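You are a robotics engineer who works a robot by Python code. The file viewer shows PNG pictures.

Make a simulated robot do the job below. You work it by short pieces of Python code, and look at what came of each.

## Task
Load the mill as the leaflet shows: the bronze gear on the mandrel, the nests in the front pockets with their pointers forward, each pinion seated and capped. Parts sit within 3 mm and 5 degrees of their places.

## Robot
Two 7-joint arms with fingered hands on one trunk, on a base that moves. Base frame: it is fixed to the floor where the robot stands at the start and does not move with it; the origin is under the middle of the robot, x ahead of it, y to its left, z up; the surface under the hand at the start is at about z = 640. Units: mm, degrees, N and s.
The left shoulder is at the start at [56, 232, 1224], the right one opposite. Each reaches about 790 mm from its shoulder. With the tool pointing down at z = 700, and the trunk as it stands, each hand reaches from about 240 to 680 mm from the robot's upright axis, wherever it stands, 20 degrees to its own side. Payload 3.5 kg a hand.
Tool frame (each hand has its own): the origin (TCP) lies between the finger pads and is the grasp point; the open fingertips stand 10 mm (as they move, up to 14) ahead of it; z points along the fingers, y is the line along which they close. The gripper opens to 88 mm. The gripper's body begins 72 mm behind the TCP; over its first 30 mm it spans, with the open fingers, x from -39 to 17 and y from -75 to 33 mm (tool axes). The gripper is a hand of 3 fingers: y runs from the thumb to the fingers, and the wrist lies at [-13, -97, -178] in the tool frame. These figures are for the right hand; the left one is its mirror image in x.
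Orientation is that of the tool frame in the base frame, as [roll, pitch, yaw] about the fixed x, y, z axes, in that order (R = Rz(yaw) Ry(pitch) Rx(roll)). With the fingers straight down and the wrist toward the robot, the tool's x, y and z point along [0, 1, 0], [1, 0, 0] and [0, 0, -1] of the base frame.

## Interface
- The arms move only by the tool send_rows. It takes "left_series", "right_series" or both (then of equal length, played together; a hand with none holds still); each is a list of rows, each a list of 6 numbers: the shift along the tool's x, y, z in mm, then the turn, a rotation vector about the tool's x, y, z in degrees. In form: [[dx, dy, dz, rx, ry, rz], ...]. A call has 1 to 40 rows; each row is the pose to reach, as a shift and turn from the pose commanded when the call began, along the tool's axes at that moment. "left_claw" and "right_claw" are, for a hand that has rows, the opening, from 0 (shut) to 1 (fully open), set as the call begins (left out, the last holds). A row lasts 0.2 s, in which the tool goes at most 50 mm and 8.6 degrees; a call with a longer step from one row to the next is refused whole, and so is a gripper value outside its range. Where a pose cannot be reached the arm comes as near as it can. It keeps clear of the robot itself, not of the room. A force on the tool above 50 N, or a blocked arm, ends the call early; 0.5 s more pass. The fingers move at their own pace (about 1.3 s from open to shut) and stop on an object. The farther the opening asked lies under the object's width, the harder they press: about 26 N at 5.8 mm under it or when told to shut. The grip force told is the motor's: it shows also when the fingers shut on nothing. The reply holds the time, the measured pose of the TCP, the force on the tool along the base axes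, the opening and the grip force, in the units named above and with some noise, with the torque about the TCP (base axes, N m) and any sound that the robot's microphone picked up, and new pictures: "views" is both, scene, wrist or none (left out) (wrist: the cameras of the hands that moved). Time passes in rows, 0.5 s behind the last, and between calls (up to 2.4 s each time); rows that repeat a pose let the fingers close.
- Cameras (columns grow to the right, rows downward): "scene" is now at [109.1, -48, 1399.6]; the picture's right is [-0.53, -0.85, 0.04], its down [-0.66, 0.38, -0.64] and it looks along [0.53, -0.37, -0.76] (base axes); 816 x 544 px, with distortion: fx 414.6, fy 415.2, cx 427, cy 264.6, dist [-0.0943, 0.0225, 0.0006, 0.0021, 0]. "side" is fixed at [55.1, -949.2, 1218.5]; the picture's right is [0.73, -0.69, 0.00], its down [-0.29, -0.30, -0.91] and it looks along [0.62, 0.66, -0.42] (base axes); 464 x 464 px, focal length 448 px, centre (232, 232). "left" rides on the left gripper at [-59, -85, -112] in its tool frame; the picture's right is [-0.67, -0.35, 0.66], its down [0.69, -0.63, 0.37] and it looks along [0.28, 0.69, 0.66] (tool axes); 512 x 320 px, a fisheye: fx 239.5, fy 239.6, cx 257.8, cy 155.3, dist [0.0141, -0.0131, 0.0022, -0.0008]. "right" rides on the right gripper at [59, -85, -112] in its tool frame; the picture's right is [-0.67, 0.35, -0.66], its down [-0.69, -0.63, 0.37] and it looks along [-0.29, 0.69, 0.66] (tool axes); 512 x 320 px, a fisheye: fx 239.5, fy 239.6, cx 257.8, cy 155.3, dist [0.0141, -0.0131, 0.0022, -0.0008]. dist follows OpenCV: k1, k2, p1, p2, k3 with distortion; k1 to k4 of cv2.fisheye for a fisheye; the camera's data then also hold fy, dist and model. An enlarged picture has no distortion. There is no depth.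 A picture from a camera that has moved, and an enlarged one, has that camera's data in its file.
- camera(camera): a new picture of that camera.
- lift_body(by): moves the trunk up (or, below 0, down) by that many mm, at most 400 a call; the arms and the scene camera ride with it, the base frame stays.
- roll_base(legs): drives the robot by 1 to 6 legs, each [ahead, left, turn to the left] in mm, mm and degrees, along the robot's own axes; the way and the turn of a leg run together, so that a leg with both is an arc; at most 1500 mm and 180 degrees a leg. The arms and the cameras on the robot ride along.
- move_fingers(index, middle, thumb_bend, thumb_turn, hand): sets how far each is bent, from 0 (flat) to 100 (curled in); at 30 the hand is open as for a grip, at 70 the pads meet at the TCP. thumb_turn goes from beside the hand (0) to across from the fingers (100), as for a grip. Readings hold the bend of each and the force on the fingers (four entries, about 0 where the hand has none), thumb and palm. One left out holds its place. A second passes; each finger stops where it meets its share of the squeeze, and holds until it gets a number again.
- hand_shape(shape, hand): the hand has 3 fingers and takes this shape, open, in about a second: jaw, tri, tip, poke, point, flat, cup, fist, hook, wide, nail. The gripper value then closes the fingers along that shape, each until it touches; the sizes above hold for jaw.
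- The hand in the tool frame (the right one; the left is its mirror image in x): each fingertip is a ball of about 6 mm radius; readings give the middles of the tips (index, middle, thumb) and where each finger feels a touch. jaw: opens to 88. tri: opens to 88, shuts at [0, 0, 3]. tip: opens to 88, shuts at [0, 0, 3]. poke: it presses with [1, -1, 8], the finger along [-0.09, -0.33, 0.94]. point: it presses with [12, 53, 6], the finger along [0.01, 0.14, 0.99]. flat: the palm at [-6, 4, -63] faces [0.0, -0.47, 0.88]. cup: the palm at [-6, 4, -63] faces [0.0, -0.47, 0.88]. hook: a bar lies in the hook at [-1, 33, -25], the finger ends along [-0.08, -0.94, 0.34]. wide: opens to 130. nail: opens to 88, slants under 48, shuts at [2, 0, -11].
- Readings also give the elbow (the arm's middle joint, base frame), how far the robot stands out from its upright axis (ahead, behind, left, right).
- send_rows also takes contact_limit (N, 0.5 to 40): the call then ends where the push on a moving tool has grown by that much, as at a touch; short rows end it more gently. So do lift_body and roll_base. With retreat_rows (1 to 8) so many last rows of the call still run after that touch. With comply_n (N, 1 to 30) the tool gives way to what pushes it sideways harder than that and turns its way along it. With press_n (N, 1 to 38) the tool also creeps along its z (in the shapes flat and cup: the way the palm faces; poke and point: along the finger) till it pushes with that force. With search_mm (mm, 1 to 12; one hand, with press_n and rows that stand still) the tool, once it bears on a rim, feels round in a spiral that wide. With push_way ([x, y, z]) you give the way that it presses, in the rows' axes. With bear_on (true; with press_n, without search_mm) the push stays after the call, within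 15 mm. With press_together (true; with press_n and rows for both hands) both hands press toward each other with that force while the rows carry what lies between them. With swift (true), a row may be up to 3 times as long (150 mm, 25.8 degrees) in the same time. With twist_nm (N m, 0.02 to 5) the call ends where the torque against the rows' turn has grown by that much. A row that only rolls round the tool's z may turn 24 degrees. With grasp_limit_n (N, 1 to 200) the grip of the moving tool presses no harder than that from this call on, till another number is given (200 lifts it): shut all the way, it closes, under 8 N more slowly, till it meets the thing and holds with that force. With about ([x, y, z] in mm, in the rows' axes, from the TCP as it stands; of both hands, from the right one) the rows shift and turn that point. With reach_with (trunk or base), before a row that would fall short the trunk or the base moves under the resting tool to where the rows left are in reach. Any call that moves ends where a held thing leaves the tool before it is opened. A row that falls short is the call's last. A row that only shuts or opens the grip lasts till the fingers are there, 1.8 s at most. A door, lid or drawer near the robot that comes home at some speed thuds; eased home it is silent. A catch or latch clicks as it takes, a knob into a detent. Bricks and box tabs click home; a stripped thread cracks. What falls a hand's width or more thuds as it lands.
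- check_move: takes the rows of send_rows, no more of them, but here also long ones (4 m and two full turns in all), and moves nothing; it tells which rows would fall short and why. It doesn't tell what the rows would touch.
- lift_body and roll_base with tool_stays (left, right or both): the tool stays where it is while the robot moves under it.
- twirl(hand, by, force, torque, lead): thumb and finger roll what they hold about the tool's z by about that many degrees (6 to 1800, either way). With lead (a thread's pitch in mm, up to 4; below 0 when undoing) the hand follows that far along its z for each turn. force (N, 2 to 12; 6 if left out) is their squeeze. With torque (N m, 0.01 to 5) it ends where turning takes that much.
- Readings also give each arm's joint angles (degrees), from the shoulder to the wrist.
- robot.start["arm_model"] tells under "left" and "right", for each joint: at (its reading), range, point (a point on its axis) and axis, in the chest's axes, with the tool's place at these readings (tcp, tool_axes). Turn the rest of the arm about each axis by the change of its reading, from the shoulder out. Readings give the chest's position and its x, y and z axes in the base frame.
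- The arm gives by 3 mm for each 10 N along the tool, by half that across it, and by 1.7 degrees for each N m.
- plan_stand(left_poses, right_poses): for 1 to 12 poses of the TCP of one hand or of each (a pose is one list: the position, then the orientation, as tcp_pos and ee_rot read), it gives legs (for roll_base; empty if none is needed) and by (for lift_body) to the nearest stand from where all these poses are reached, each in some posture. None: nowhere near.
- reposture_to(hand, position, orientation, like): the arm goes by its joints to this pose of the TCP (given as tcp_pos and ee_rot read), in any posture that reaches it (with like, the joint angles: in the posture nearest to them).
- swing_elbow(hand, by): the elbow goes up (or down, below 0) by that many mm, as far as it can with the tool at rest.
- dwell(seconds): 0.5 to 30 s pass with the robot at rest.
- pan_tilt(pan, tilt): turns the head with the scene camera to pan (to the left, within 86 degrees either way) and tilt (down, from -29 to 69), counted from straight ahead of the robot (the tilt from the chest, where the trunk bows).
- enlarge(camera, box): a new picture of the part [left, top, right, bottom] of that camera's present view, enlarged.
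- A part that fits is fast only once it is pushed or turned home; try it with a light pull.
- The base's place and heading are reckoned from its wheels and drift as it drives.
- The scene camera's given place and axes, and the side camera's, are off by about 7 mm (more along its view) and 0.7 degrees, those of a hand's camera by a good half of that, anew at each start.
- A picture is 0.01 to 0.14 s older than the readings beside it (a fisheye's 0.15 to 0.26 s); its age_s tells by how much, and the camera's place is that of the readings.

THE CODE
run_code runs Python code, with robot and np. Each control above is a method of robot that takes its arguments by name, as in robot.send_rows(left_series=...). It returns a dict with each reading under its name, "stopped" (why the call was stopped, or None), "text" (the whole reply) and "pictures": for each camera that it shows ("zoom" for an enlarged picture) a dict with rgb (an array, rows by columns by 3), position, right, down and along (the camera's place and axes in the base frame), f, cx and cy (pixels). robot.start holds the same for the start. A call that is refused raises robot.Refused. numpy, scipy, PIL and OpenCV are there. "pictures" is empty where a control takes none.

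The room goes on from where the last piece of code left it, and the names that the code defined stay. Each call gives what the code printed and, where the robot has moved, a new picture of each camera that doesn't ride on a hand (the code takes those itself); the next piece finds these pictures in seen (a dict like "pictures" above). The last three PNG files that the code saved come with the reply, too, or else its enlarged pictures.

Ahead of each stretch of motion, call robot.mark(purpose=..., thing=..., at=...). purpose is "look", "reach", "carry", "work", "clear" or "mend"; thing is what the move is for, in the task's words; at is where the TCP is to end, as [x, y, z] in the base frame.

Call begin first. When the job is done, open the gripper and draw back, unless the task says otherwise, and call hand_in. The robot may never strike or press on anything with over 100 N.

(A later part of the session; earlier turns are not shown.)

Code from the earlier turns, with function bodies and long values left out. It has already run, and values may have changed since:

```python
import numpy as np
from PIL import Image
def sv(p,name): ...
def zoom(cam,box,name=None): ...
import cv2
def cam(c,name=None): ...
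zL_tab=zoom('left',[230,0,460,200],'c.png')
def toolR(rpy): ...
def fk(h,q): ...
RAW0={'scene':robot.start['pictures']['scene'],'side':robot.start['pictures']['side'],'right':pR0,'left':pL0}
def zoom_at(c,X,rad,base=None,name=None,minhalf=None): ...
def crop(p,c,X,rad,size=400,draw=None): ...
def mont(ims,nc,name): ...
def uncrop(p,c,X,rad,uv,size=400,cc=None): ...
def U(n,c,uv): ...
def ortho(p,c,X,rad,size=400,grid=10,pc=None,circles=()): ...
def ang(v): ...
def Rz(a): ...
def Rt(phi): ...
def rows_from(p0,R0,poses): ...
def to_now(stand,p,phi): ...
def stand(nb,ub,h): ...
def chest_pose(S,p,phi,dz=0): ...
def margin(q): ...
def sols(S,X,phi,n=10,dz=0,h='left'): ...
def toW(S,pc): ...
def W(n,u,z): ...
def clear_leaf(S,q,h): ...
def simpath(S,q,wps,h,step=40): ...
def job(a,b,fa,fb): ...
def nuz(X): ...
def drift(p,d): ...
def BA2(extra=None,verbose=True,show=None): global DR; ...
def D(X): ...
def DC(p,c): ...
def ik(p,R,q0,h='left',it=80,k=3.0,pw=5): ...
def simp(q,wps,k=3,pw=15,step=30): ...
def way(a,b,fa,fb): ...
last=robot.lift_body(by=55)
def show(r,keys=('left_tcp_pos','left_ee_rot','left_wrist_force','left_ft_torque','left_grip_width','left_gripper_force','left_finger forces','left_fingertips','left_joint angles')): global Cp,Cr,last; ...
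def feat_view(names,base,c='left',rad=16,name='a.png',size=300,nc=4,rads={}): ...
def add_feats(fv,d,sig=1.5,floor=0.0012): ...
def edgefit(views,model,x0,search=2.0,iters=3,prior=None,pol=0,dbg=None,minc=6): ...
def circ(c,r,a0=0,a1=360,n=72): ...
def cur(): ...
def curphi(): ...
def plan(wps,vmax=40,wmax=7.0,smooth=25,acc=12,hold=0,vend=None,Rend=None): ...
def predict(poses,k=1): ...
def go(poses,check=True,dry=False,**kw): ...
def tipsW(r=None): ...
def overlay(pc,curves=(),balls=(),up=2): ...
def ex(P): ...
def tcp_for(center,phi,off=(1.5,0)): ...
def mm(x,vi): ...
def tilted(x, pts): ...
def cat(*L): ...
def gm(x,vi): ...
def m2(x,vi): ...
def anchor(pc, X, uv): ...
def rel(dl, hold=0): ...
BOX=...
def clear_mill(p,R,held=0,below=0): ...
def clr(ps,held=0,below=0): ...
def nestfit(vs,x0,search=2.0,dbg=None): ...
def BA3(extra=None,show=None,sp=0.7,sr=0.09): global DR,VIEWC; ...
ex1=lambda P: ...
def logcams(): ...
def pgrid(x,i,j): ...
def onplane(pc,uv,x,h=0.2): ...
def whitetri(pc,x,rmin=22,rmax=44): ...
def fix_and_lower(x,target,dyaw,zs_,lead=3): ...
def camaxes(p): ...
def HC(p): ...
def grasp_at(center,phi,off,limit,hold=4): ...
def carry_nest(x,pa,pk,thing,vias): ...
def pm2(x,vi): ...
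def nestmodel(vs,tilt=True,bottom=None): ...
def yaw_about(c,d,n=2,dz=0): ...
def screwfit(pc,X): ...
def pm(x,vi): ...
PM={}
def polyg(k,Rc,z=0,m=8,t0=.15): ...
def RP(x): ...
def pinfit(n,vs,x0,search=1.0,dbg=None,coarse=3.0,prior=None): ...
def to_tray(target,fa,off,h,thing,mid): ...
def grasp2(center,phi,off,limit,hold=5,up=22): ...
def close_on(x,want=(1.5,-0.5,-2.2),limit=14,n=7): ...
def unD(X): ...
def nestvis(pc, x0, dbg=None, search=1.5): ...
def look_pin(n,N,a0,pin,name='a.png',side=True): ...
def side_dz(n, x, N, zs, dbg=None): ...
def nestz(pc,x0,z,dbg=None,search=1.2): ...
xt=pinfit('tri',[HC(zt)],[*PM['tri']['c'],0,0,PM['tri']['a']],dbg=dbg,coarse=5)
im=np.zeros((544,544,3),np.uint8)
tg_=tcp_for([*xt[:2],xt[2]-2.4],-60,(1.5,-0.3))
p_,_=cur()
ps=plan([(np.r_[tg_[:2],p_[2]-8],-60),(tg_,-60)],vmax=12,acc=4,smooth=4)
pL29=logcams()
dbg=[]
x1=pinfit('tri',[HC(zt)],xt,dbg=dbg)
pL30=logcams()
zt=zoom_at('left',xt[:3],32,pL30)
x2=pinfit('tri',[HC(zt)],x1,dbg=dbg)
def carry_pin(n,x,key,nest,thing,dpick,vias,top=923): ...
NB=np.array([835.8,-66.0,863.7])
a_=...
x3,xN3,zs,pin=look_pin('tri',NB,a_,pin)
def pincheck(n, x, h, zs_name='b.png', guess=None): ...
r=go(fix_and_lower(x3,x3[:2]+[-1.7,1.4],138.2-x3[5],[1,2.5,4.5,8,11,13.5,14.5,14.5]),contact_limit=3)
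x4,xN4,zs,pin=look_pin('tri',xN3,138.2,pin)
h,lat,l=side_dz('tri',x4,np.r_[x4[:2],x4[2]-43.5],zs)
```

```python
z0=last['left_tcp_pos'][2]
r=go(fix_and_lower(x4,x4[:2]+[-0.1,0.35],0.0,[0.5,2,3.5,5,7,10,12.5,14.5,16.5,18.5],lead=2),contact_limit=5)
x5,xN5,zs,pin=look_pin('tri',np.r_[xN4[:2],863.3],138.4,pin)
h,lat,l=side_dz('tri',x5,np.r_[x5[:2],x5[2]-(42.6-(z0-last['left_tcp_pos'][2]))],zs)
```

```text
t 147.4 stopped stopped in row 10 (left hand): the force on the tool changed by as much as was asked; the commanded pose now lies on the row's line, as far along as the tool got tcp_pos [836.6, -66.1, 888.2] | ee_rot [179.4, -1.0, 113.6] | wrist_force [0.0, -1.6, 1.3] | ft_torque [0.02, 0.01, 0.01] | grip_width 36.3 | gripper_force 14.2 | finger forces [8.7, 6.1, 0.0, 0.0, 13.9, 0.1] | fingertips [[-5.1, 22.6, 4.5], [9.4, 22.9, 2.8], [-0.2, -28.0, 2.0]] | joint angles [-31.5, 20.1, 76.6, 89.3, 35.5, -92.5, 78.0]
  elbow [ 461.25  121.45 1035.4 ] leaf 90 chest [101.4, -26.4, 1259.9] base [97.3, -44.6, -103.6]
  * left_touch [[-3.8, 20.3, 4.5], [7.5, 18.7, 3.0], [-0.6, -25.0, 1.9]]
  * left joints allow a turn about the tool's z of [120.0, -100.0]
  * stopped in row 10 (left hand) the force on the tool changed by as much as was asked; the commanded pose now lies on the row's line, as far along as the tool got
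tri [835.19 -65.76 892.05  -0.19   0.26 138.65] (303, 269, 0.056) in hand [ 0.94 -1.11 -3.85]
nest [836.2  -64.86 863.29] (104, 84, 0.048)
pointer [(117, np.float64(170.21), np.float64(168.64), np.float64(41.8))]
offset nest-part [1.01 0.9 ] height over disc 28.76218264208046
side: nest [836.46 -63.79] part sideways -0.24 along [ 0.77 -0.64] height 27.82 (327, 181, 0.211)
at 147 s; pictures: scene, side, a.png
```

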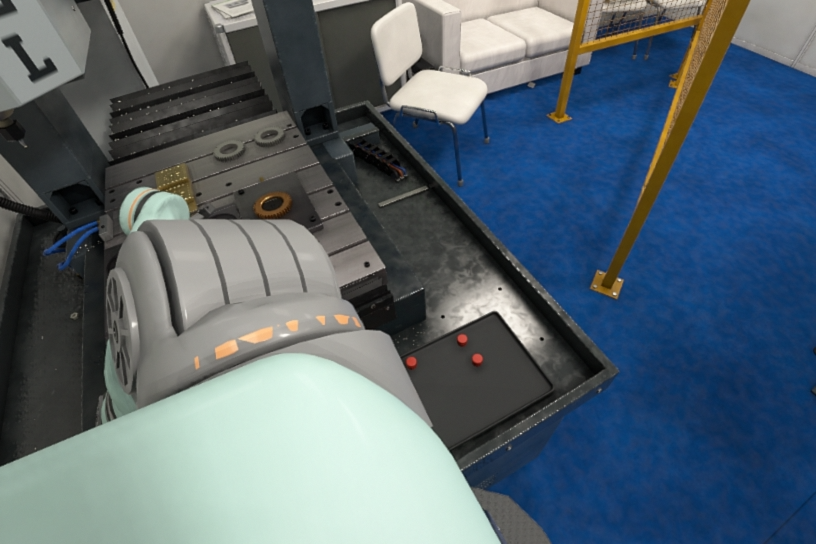

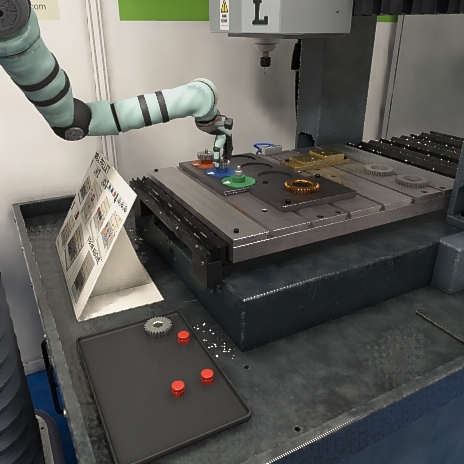

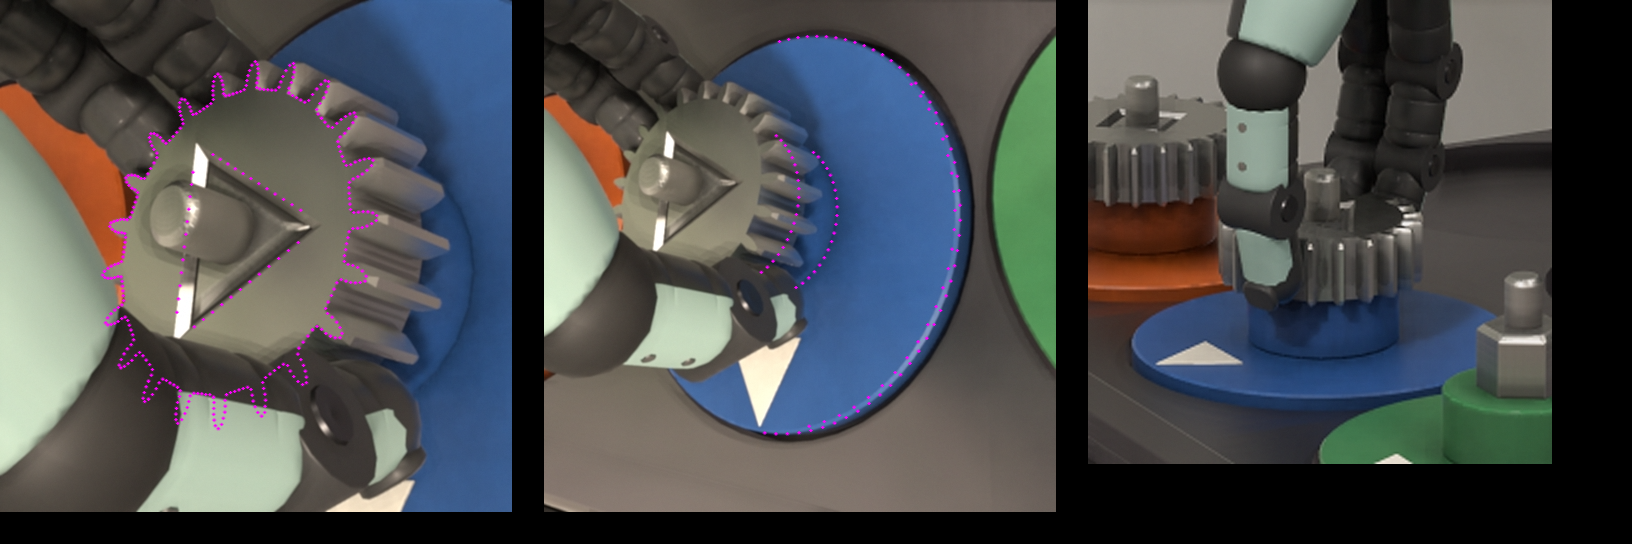

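```python
robot.mark(purpose='clear',thing='triangle pinion',at=[836.6,-66.1,942.0])
r=robot.send_rows(left_series=[[0]*6],left_claw=0.76); show(r)
for fa in (-30,-15,0,10):
    p_,R_=cur(); f0=curphi(); hov=tcp_for(PM['hex']['c'],fa,(1.5,-.5))+[0,0,34]
    ps=plan([(np.r_[p_[:2],942],f0),(W(750,-130,938),f0*.65+fa*.35),(W(590,-310,900),f0*.25+fa*.75),(W(505,-250,770),fa),(hov,fa),(hov-[0,0,36],fa)],smooth=20)
    print(fa,len(ps),predict(ps),clr(ps)[8:],robot.check_move(left_series=rows_from(p_,R_,ps))['text'].split('\n')[0])
```

```text
t 148.9 stopped None tcp_pos [834.8, -66.2, 887.4] | ee_rot [179.4, -1.1, 113.5] | wrist_force [0.8, 0.2, -0.2] | ft_torque [0.04, -0.01, 0.01] | grip_width 68.6 | gripper_force 0.1 | finger forces [0.0, 0.0, 0.0, 0.0, 0.1, 0.1] | fingertips [[-5.4, 40.4, 4.2], [10.0, 39.0, 3.4], [0.0, -41.0, 3.7]] | joint angles [-31.5, 20.0, 76.5, 89.4, 35.4, -92.4, 78.1]
  elbow [ 461.66  122.36 1035.  ] leaf 89 chest [101.7, -26.1, 1259.9] base [97.3, -44.6, -103.6]
  * left_mean force [-0.16, -0.25, 0.7]
  * right_mean force [0.03, -0.1, 0.22]
  * left joints allow a turn about the tool's z of [120.0, -100.0]
-30 26 pred err 0.0 margin 21 leaf 26 q [-31.  14.  -3.  92. -12. -62. 109.] elbow [ 413.  105. 1002.] [52. 56. 67. 62. 56. 54. 64. 67. 50. 36. 34. 35. 25. 18. 13. 17. 25. 28.] every row is in reach
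-15 26 pred err 0.0 margin 23 leaf 43 q [-28.  10.   0.  91.  -9. -74. 120.] elbow [396.  88. 989.] [52. 57. 68. 62. 56. 51. 58. 57. 37. 26. 25. 29. 23. 16. 11. 15. 23. 26.] every row is in reach
0 26 pred err 0.0 margin 19 leaf 56 q [-23.   5.   6.  89.  -6. -83. 129.] elbow [371.  65. 977.] [53. 58. 68. 62. 56. 50. 52. 48. 25. 14. 20. 30. 24. 17. 11. 16. 24. 27.] every row is in reach
10 26 pred err 0.0 margin 15 leaf 58 q [-20.   1.  12.  88.  -6. -89. 133.] elbow [354.  47. 970.] [53. 59. 68. 62. 56. 50. 50. 42. 17.  8. 22. 33. 27. 19. 14. 18. 25. 28.] every row is in reach
at 149 s; pictures: scene, side
```

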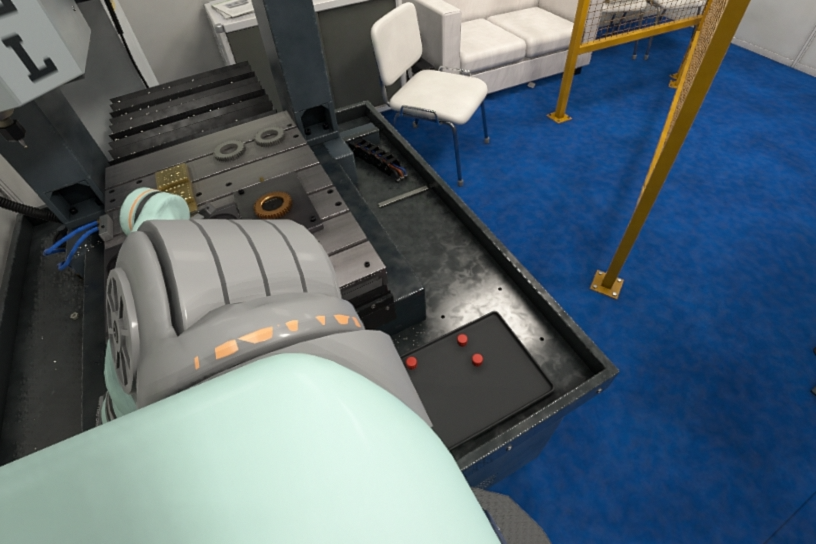

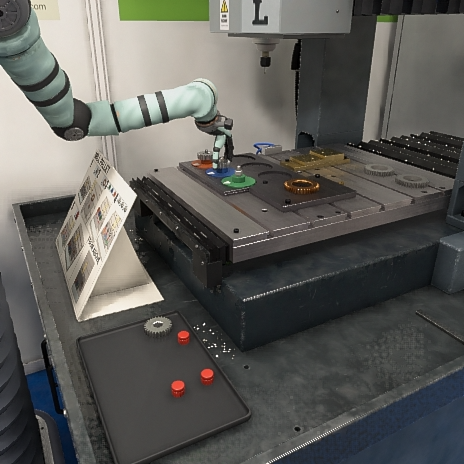

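```python
fa=-12; p_,R_=cur(); f0=curphi(); hov=tcp_for(PM['hex']['c'],fa,(1.5,-.5))+[0,0,32]
robot.mark(purpose='reach',thing='hexagon-bored pinion',at=[float(x) for x in hov-[0,0,34]])
ps=plan([(np.r_[p_[:2],942],f0),(W(750,-130,938),0),(W(575,-320,905),-14),(W(495,-270,780),fa),(W(505,-185,712),fa),(hov,fa)],smooth=20,hold=2)
print(len(ps),predict(ps)); c=clr(ps); print(c); print(np.array([p-p_ for p,R in ps[:5]]).round().tolist()); assert c[2:].min()>15
r=go(ps)
pL31=logcams(); sv(pL31,'b.png'); zt=zoom_at('left',PM['hex']['c'],38,pL31); dbg=[]
xh=pinfit('hex',[HC(zt)],[*PM['hex']['c'],0,0,PM['hex']['a']],dbg=dbg,coarse=5)
zs=zoom('side',[180,135,265,200]); im=np.zeros((544,544,3),np.uint8); im[:464,:464]=zs['rgb']; dbg.append(im); mont(dbg,2,'a.png')
```

```text
28 pred err 0.0 margin 20 leaf 58 q [-30.   8.   3. 100.  -5. -81. 118.] elbow [383.  98. 992.]
[20. 37. 62. 68. 68. 67. 51. 50. 51. 56. 69. 65. 60. 58. 67. 79. 62. 48. 44. 45. 40. 36. 30. 19. 11.  8.  8.  8.]
[[-0.0, -0.0, 6.0], [-0.0, -0.0, 23.0], [-5.0, -9.0, 49.0], [-24.0, -41.0, 54.0], [-44.0, -75.0, 53.0]]
Traceback (most recent call last):
  File "code89", line 5, in <module>
    print(len(ps),predict(ps)); c=clr(ps); print(c); print(np.array([p-p_ for p,R in ps[:5]]).round().tolist()); assert c[2:].min()>15
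                                                                                                                        ^^^^^^^^^^^^^^
AssertionError
at 149 s; pictures: none, as the robot has not moved
```

```python
zb=zoom('side',[140,205,260,340]); pc=DC(zb,'side')
L=[np.array([W(615,u,z) for u in np.arange(-240,-60,4)]) for z in (730,790)]+[np.array([W(615,u,z) for z in np.arange(700,840,4)]) for u in (-230,-166)]
Image.fromarray(cv2.convertScaleAbs(overlay(pc,L),alpha=2.0)).save('a.png')
im=overlay(DC(zL_tab,'left'),L); Image.fromarray(cv2.convertScaleAbs(im,alpha=2.0)).save('b.png')
```

```text
at 149 s; pictures: a.png, b.png
```

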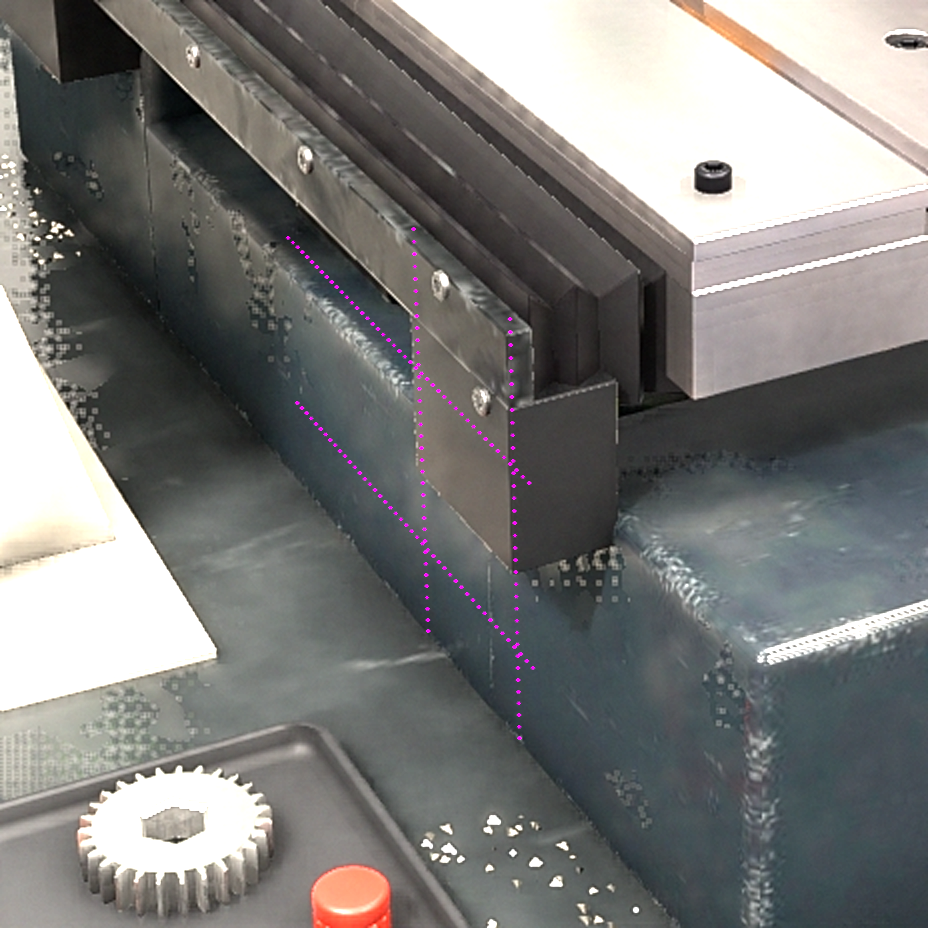

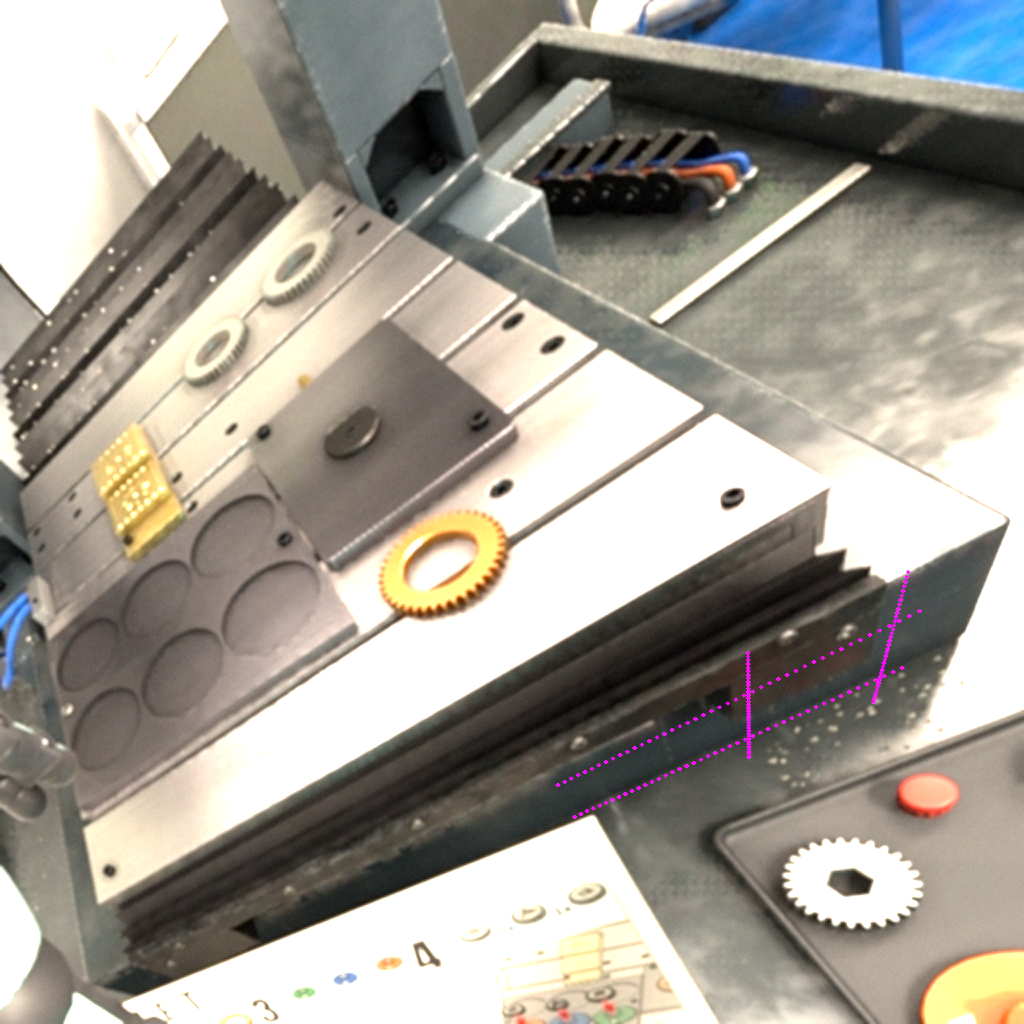

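```python
BOX[1]=((613,-233,752),(668,330,848))
c=clr(ps); print(c); assert c[2:].min()>15
r=go(ps)
pL31=logcams(); sv(pL31,'b.png'); zt=zoom_at('left',PM['hex']['c'],38,pL31); dbg=[]
xh=pinfit('hex',[HC(zt)],[*PM['hex']['c'],0,0,PM['hex']['a']],dbg=dbg,coarse=5)
zs=zoom('side',[180,135,265,200]); im=np.zeros((544,544,3),np.uint8); im[:464,:464]=zs['rgb']; dbg.append(im); mont(dbg,2,'a.png')
```

```text
[20. 37. 62. 68. 68. 67. 51. 50. 51. 56. 69. 65. 60. 58. 70. 85. 69. 57. 54. 55. 48. 45. 38. 29. 24. 23. 23. 23.]
t 155.2 stopped None tcp_pos [481.6, -279.0, 687.8] | ee_rot [180.0, -0.2, 77.7] | wrist_force [0.2, -0.3, 0.7] | ft_torque [0.03, -0.05, -0.03] | grip_width 67.8 | gripper_force 0.1 | finger forces [0.0, 0.1, 0.1, 0.0, 0.0, 0.0] | fingertips [[-5.4, 40.4, 4.2], [10.0, 39.0, 3.4], [0.6, -39.7, 3.1]] | joint angles [-29.7, 21.0, -8.3, 100.0, 4.1, -87.6, 133.6]
  elbow [ 444.68   98.7  1010.3 ] leaf 43 chest [101.7, -26.5, 1259.5] base [97.3, -44.6, -103.6]
  * left_mean force [-0.02, -0.01, -0.09]
  * right_mean force [0.13, -0.09, 0.02]
  * left joints allow a turn about the tool's z of [350.0, -150.0]
hex [ 480.83 -278.34  658.33    0.21    0.06    1.14] (393, 319, 0.066) in hand [ 0.37 -0.89 29.47]
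at 155 s; pictures: scene, side, b.png, a.png
```

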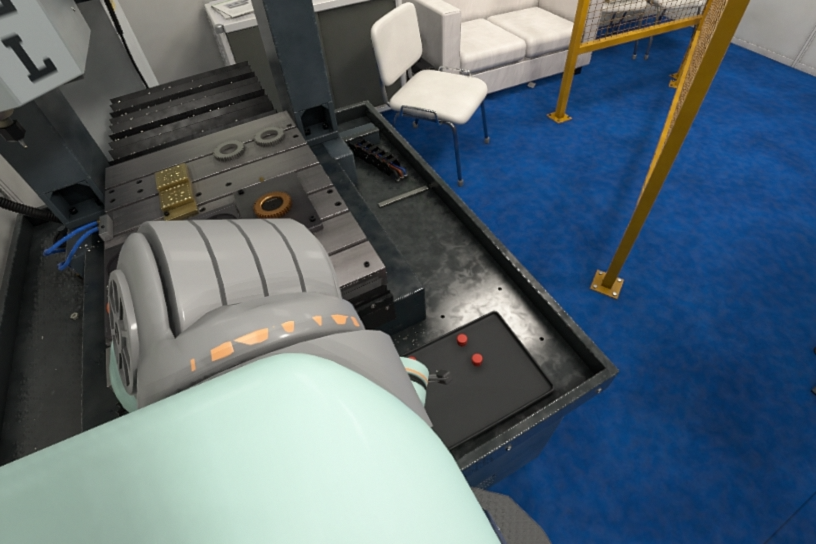

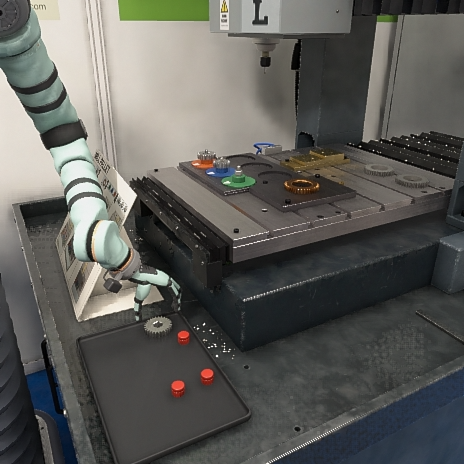

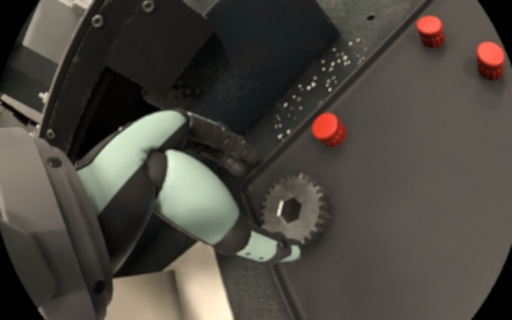

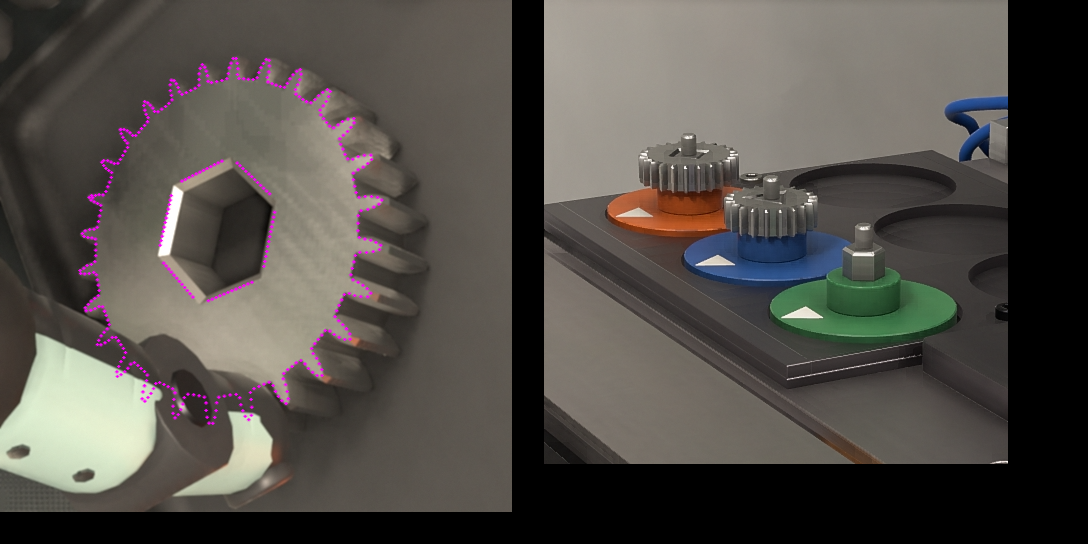

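```python
tg_=tcp_for([*xh[:2],xh[2]-2.8],-12,(1.5,-0.3)); p_,_=cur()
ps=plan([(np.r_[tg_[:2],p_[2]-8],-12),(tg_,-12)],vmax=12,acc=4,smooth=4); print(predict(ps))
r=go(ps,contact_limit=4)
pL32=logcams(); zt=zoom_at('left',xh[:3],37,pL32); dbg=[]
x1=pinfit('hex',[HC(zt)],xh,dbg=dbg)
assert not r['stopped']
r=close_on(x1,want=(1.5,-0.3,-2.3),n=8)
pL33=logcams(); zt=zoom_at('left',xh[:3],37,pL33)
x2=pinfit('hex',[HC(zt)],x1,dbg=dbg); mont(dbg,2,'a.png')
```

```text
pred err 0.0 margin 37 leaf 36 q [-26.  19. -10.  91.  -0. -82. 135.] elbow [438.  81. 997.]
t 157.3 stopped None tcp_pos [482.5, -279.1, 655.8] | ee_rot [179.9, -0.4, 78.3] | wrist_force [-0.7, 0.3, -1.2] | ft_torque [-0.03, -0.03, -0.01] | grip_width 67.8 | gripper_force 0.0 | finger forces [0.0, 0.0, 0.0, 0.0, 0.1, 0.0] | fingertips [[-5.4, 40.4, 4.2], [10.0, 39.0, 3.4], [0.6, -39.7, 3.1]] | joint angles [-26.2, 21.0, -10.6, 91.0, 1.3, -82.6, 136.3]
  elbow [ 444.19   78.8  1001.1 ] leaf 34 chest [101.2, -26.5, 1260.9] base [97.3, -44.6, -103.6]
  * left joints allow a turn about the tool's z of [90.0, -140.0]
hex [ 481.34 -277.84  658.1     0.62   -0.17    1.35] (333, 266, 0.075) in hand [ 1.01 -1.39 -2.3 ]
t 159.9 stopped None tcp_pos [482.3, -279.1, 655.6] | ee_rot [179.8, -0.3, 78.3] | wrist_force [-1.7, 0.5, -0.8] | ft_torque [0.01, 0.01, 0.0] | grip_width 50.5 | gripper_force 13.5 | finger forces [8.6, 5.0, 0.0, 0.0, 13.8, 0.0] | fingertips [[-4.8, 28.0, 2.8], [8.8, 28.1, 2.3], [-0.1, -35.1, 3.2]] | joint angles [-26.1, 21.0, -10.6, 91.0, 1.3, -82.6, 136.3]
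  elbow [ 444.19   78.8  1001.1 ] leaf 34 chest [101.2, -26.5, 1260.9] base [97.3, -44.6, -103.6]
  * left_mean force [-0.05, 0.25, 0.04]
  * left_touch [[-5.3, 25.2, 3.1], [7.8, 24.2, 2.8], [0.5, -32.1, 2.9]]
  * right_mean force [-0.07, 0.14, -0.22]
  * left joints allow a turn about the tool's z of [90.0, -140.0]
hex [ 481.05 -277.91  658.13    0.35   -0.22    0.79] (328, 257, 0.075) in hand [ 0.92 -1.46 -2.53]
at 160 s; pictures: scene, side, a.png
```

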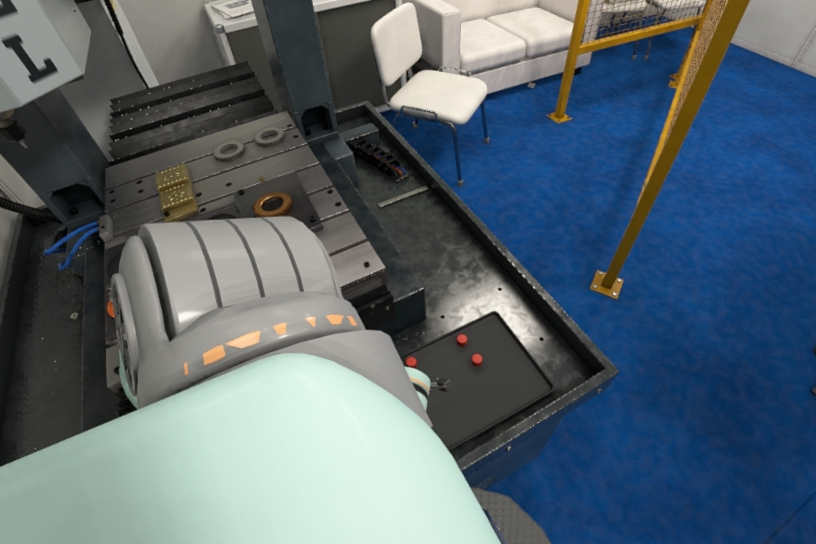

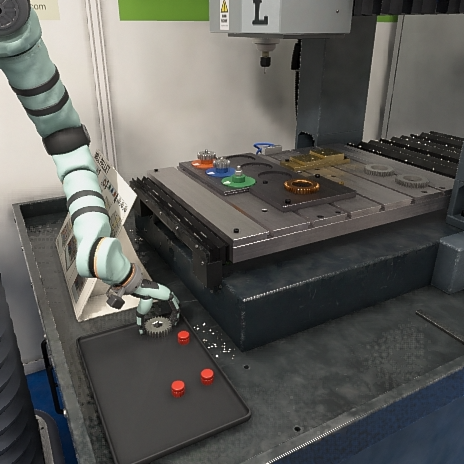

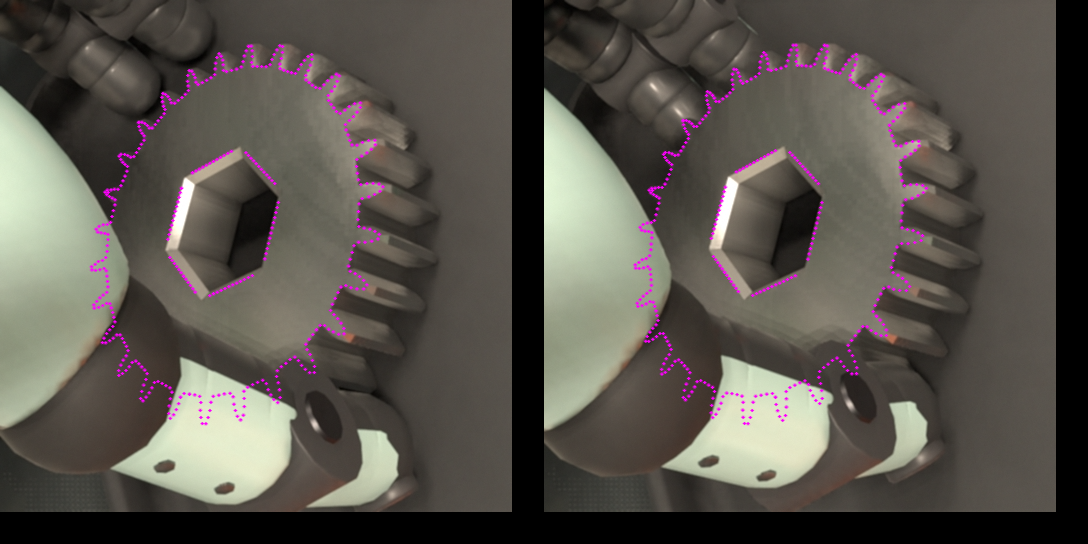

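```python
NG=np.array([815.9,-155.6,863.8])
zsg=zoom_at('side',unD(NG+[0,0,15]),55,RAW0['side']); BOTTOM=False
xs=nestfit([DC(zsg,'side')],[*NG,0,0],search=2); print(whitetri(DC(zsg,'side'),xs))
p_,R_=cur(); pin=R_.T@(x2[:3]-p_); f0=curphi(); d=(165.9+30-x2[5]+30)%60-30; fb=f0+d; a_=x2[5]+d
hov=tcp_for([*NG[:2],923+pin[2]],fb,pin[:2])
robot.mark(purpose='carry',thing='hexagon pinion onto the green nest',at=[float(v) for v in hov-[0,0,31]])
ps=plan([(p_+[0,0,38],f0),(W(500,-195,725),f0),(W(495,-280,790),f0),(W(585,-320,915),f0),(W(755,-100,942),f0+d*.7),(hov+[0,0,22],fb),(hov,fb)],smooth=16,hold=2)
print(len(ps),'turn',round(d,1),predict(ps)); c=clr(ps,28,13); print(c); print(np.array([p-p_ for p,R in ps[:5]]).round().tolist()); assert c.min()>15
r=go(ps)
x3,xN3,zs,pin=look_pin('hex',NG,a_,pin)
h,lat,l=side_dz('hex',x3,np.r_[xN3[:2],xN3[2]],zs)
```

```text
nest [ 815.94 -153.12  863.9     0.08   -0.2 ] (111, 96, 0.07) in hand [ 192.1   301.88 -206.24]
[(165, np.float64(165.55), np.float64(165.53), np.float64(41.7))]
26 turn 15.1 pred err 0.0 margin 19 leaf 37 q [-38.  25.  65.  99.  47. -91.  75.] elbow [ 482.  144. 1060.]
[38. 31. 28. 46. 49. 56. 61. 58. 64. 71. 69. 60. 61. 65. 69. 66. 56. 53. 52. 50. 50. 46. 38. 35. 35. 35.]
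[[-0.0, -0.0, 6.0], [-1.0, -1.0, 23.0], [-13.0, -8.0, 48.0], [-37.0, -27.0, 72.0], [-48.0, -55.0, 96.0]]
t 166.1 stopped None tcp_pos [817.4, -157.0, 919.1] | ee_rot [-179.9, 0.4, 93.1] | wrist_force [0.2, 0.6, -1.7] | ft_torque [0.04, 0.0, -0.01] | grip_width 49.5 | gripper_force 13.9 | finger forces [8.9, 4.9, 0.1, 0.0, 13.3, 0.0] | fingertips [[-4.8, 28.0, 2.8], [8.8, 28.1, 2.3], [-0.9, -34.8, 2.3]] | joint angles [-40.3, 26.2, 63.2, 98.3, 48.7, -89.0, 76.9]
  elbow [ 485.19  151.92 1071.3 ] leaf 122 chest [103.6, -25.7, 1259.9] base [97.3, -44.6, -103.6]
  * left_mean force [-0.21, -0.06, -1.87]
  * left_touch [[-5.7, 24.8, 3.8], [8.4, 25.3, 2.4], [-0.5, -32.9, 2.5]]
  * right_mean force [-0.15, 0.11, 0.29]
  * left joints allow a turn about the tool's z of [130.0, -110.0]
hex [ 815.78 -156.32  921.04   -2.71    0.2    15.71] (343, 292, 0.066) in hand [ 0.75 -1.58 -1.94]
nest [ 812.97 -156.13  867.74] (108, 74, 0.13)
pointer [(145, np.float64(167.0), np.float64(166.81), np.float64(41.6))]
offset nest-part [-2.81  0.19] height over disc 53.306324837474676
side: nest [ 816.05 -153.02] part sideways 1.78 along [ 0.74 -0.67] height 52.6 (327, 135, 0.269)
at 166 s; pictures: scene, side, a.png
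```

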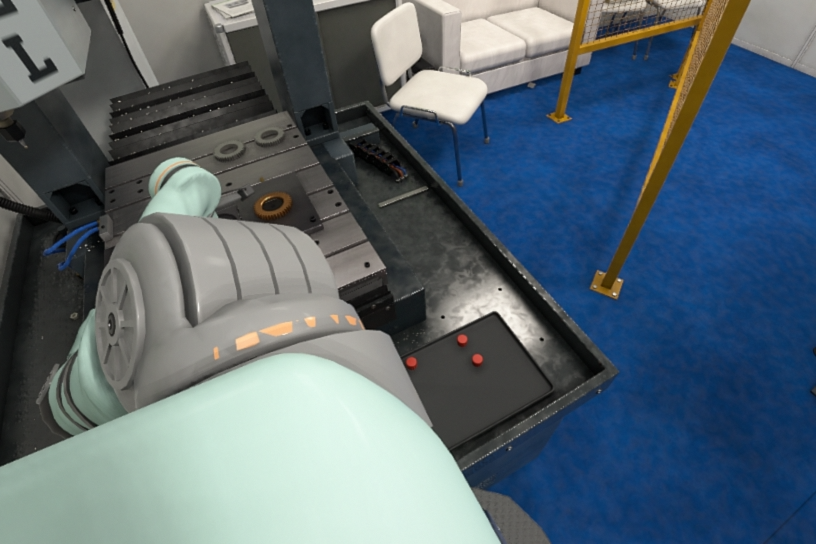

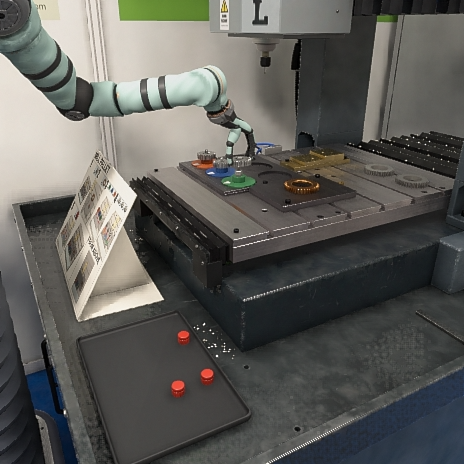

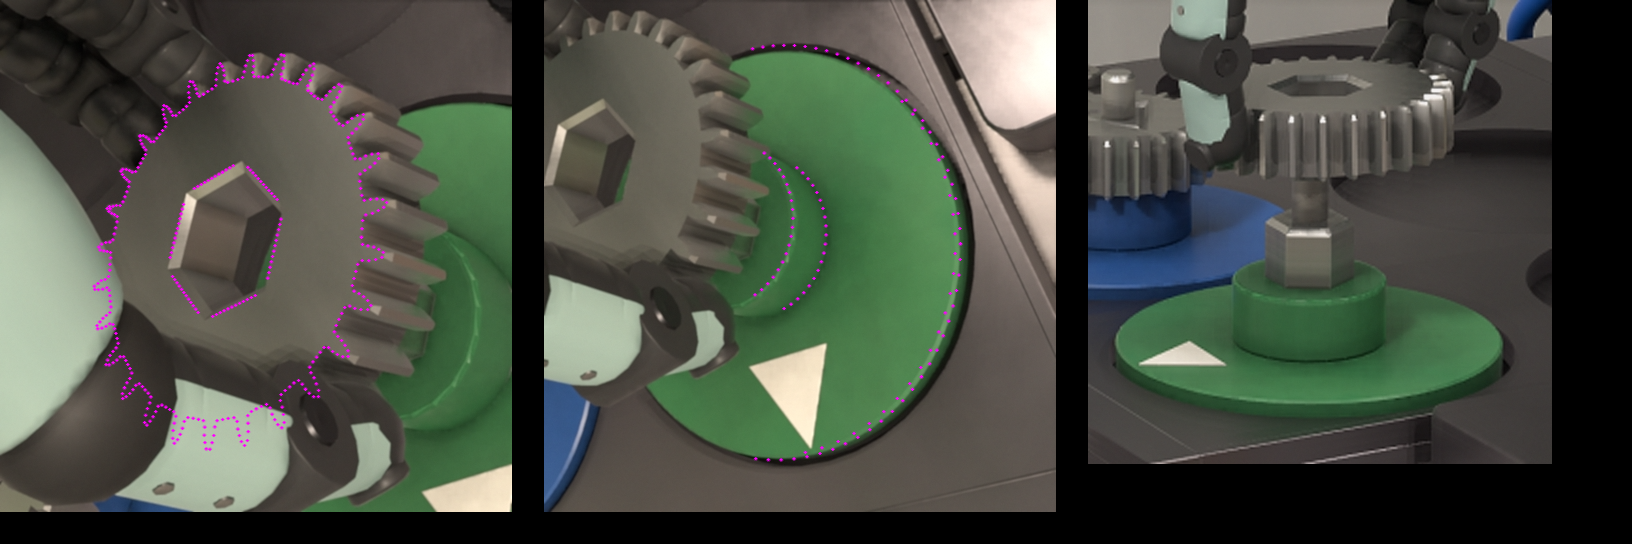

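```python
h,lat,l=side_dz('hex',x3,np.r_[x3[:2]-2.2*np.array([.74,-.67]),x3[2]-57],zs)
zn=zoom_at('left',NG+[0,0,5],52,cam('left')); dbg=[]; pc=HC(zn)
def green(gr): return np.abs(gr[...,1]-.5*gr[...,0]-.5*gr[...,2])*2+.15*np.linalg.norm(gr,axis=2)
def nestcol(pc,x0,z=None,dbg=None,search=2.5,pol=green):
    def f(x,vi):
        c=np.r_[x[:2],x[2] if z is None else z]; a=ang(pc['position']-c)
        return cat(circ(c-[0,0,.7],42.9,a+60,a+115,20),circ(c-[0,0,.7],42.9,a-95,a-60,12),circ(c-[0,0,2.6],42.9,a-35,a+35,20),circ(c,17,a-45,a+70,20),circ(c+[0,0,13.6],16.8,a-40,a+70,20))
    x,info=edgefit([pc],f,x0[:3] if z is None else x0[:2],search=search,dbg=dbg,iters=6,pol=pol,minc=3); print('nest',x,info); return np.r_[x[:2],x[2] if z is None else z]
xa=nestz(pc,[814.5,-154.5],x3[2]-h,dbg,search=1.0)
xb_=nestvis(pc,xa,dbg,search=0.8)
print('offset',xa[:2]-x3[:2],xb_[:2]-x3[:2],x3[2]-xb_[2],[a for a in whitetri(pc,np.r_[xa,0,0]) if abs(a[1]-167)<12]); mont(dbg,2,'a.png')
```

```text
side: nest [ 816.04 -153.02] part sideways 1.99 along [ 0.74 -0.67] height 57.27 (386, 254, 0.127)
nest at z 863.77 [ 814.25 -154.31] (86, 38, 0.243)
nest [ 812.92 -156.12  867.83] (105, 69, 0.129)
offset [-1.53  2.02] [-2.86  0.21] 53.206467653993286 [(151, np.float64(167.17), np.float64(166.94), np.float64(42.0))]
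at 166 s; pictures: a.png
```

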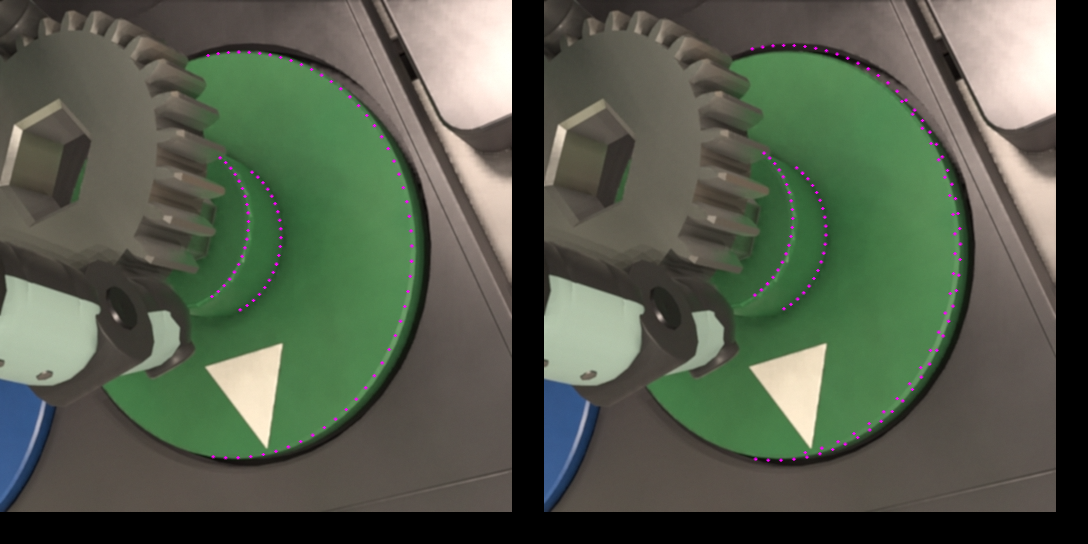

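```python
r=go(fix_and_lower(x3,x3[:2]+[-1.2,1.6],15.8-x3[5],[1,2.5,4.5,8,11,13,13.7,13.7]),contact_limit=3)
x4,xN4,zs,pin=look_pin('hex',np.r_[xa[:2],863.5],15.8,pin)
h,lat,l=side_dz('hex',x4,np.r_[x4[:2],x4[2]-43.5],zs)
xN,q=pincheck('hex',x4,h)
```

```text
t 167.8 stopped None tcp_pos [817.6, -155.0, 905.8] | ee_rot [179.9, -2.5, 93.1] | wrist_force [-0.4, 0.2, -2.2] | ft_torque [0.01, 0.02, 0.02] | grip_width 50.5 | gripper_force 13.8 | finger forces [8.6, 5.7, 0.0, 0.0, 13.8, 0.0] | fingertips [[-4.8, 28.0, 2.8], [8.8, 28.1, 2.3], [-0.2, -36.3, 3.1]] | joint angles [-39.4, 26.4, 61.1, 96.7, 45.6, -89.0, 77.0]
  elbow [ 483.94  147.94 1069.3 ] leaf 118 chest [103.7, -25.7, 1259.9] base [97.3, -44.6, -103.6]
  * left_touch [[-5.5, 25.7, 3.6], [7.5, 24.9, 2.7], [0.1, -31.1, 2.9]]
  * left joints allow a turn about the tool's z of [130.0, -110.0]
hex [ 815.67 -153.83  907.54    0.59   -0.32   13.77] (328, 287, 0.063) in hand [ 1.34 -1.86 -1.69]
nest [ 814.03 -153.97  866.63] (110, 60, 0.193)
pointer [(141, np.float64(168.19), np.float64(167.61), np.float64(40.0))]
offset nest-part [-1.64 -0.14] height over disc 40.90541864725287
side: nest [ 816.03 -153.01] part sideways 0.07 along [ 0.74 -0.67] height 43.63 (370, 263, 0.088)
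nest at z 863.91 [ 816.18 -153.54] (88, 52, 0.185)
offset by disc [0.51 0.29] by pin [0.18 0.06] (30, 30, 0.022)
at 168 s; pictures: scene, side, a.png, b.png
```

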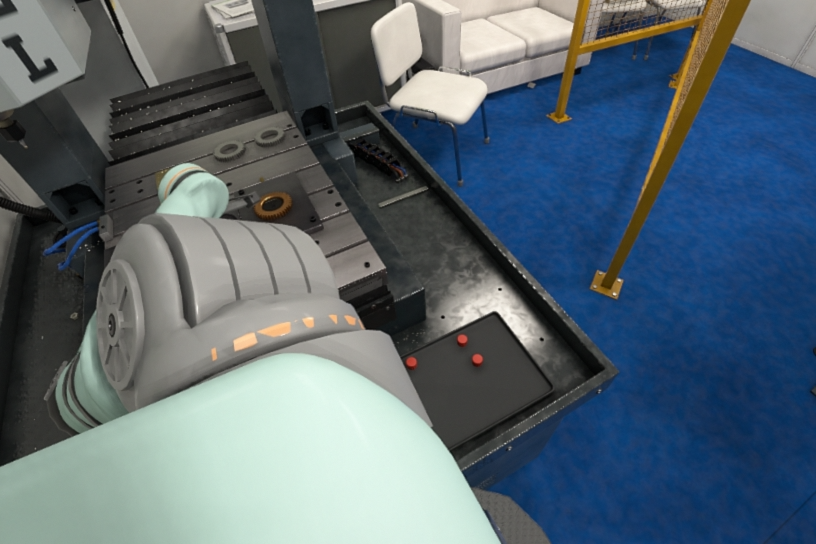

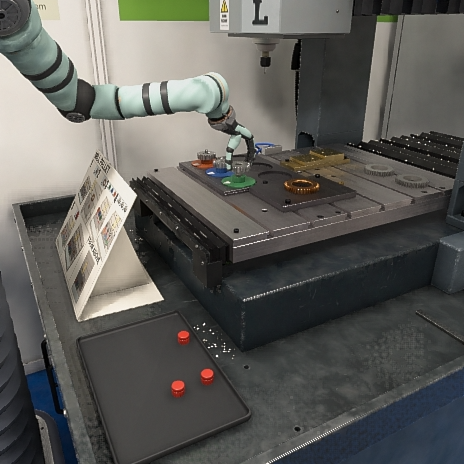

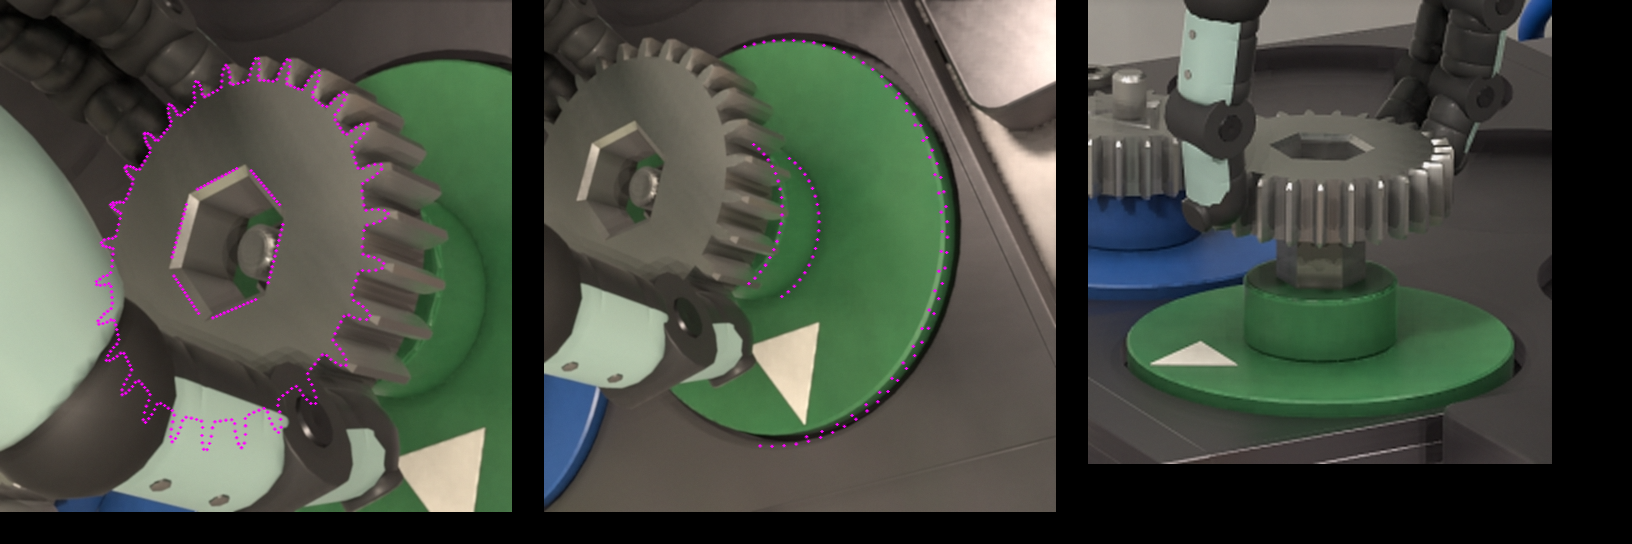

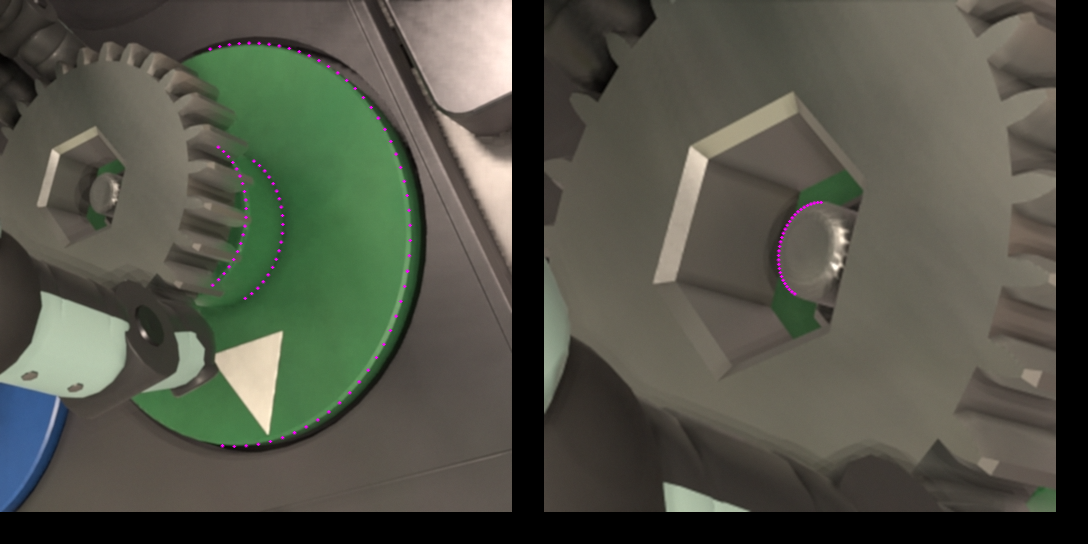

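```python
z0=last['left_tcp_pos'][2]
r=go(fix_and_lower(x4,x4[:2]+[0.25,0.1],15.8-x4[5],[0.3,1,2.5,4,6,8,11,13.5,15.5,17.5,19.5],lead=2),contact_limit=5)
x5,xN5,zs,pin=look_pin('hex',np.r_[xN[:2],863.5],15.8,pin)
h,lat,l=side_dz('hex',x5,np.r_[x5[:2],x5[2]-(43.6-(z0-last['left_tcp_pos'][2]))],zs)
```

```text
t 170.7 stopped stopped in row 11 (left hand): the force on the tool changed by as much as was asked; the commanded pose now lies on the row's line, as far along as the tool got tcp_pos [817.3, -153.7, 890.8] | ee_rot [-179.9, -1.6, 95.3] | wrist_force [0.6, -0.9, -1.3] | ft_torque [-0.02, 0.06, 0.02] | grip_width 50.9 | gripper_force 14.2 | finger forces [9.0, 5.1, 0.1, 0.0, 13.6, 0.0] | fingertips [[-4.8, 28.0, 2.8], [9.3, 27.2, 2.3], [-1.4, -35.7, 3.0]] | joint angles [-37.9, 25.7, 60.4, 94.6, 43.1, -87.3, 78.2]
  elbow [ 482.06  142.69 1065.  ] leaf 109 chest [103.3, -25.7, 1259.9] base [97.3, -44.6, -103.6]
  * left_touch [[-5.1, 25.0, 3.3], [7.5, 23.8, 3.2], [-1.0, -31.6, 2.6]]
  * left joints allow a turn about the tool's z of [130.0, -110.0]
  * stopped in row 11 (left hand) the force on the tool changed by as much as was asked; the commanded pose now lies on the row's line, as far along as the tool got
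hex [ 815.45 -153.31  892.84    0.08   -0.32   18.33] (329, 271, 0.066) in hand [ 0.62 -1.81 -2.02]
nest [ 815.51 -153.25  864.74] (106, 84, 0.056)
pointer [(46, np.float64(167.0), np.float64(166.4), np.float64(41.6))]
offset nest-part [0.06 0.06] height over disc 28.10338911329029
side: nest [ 816.26 -153.48] part sideways 0.08 along [ 0.74 -0.67] height 28.01 (389, 248, 0.136)
at 171 s; pictures: scene, side, a.png
```

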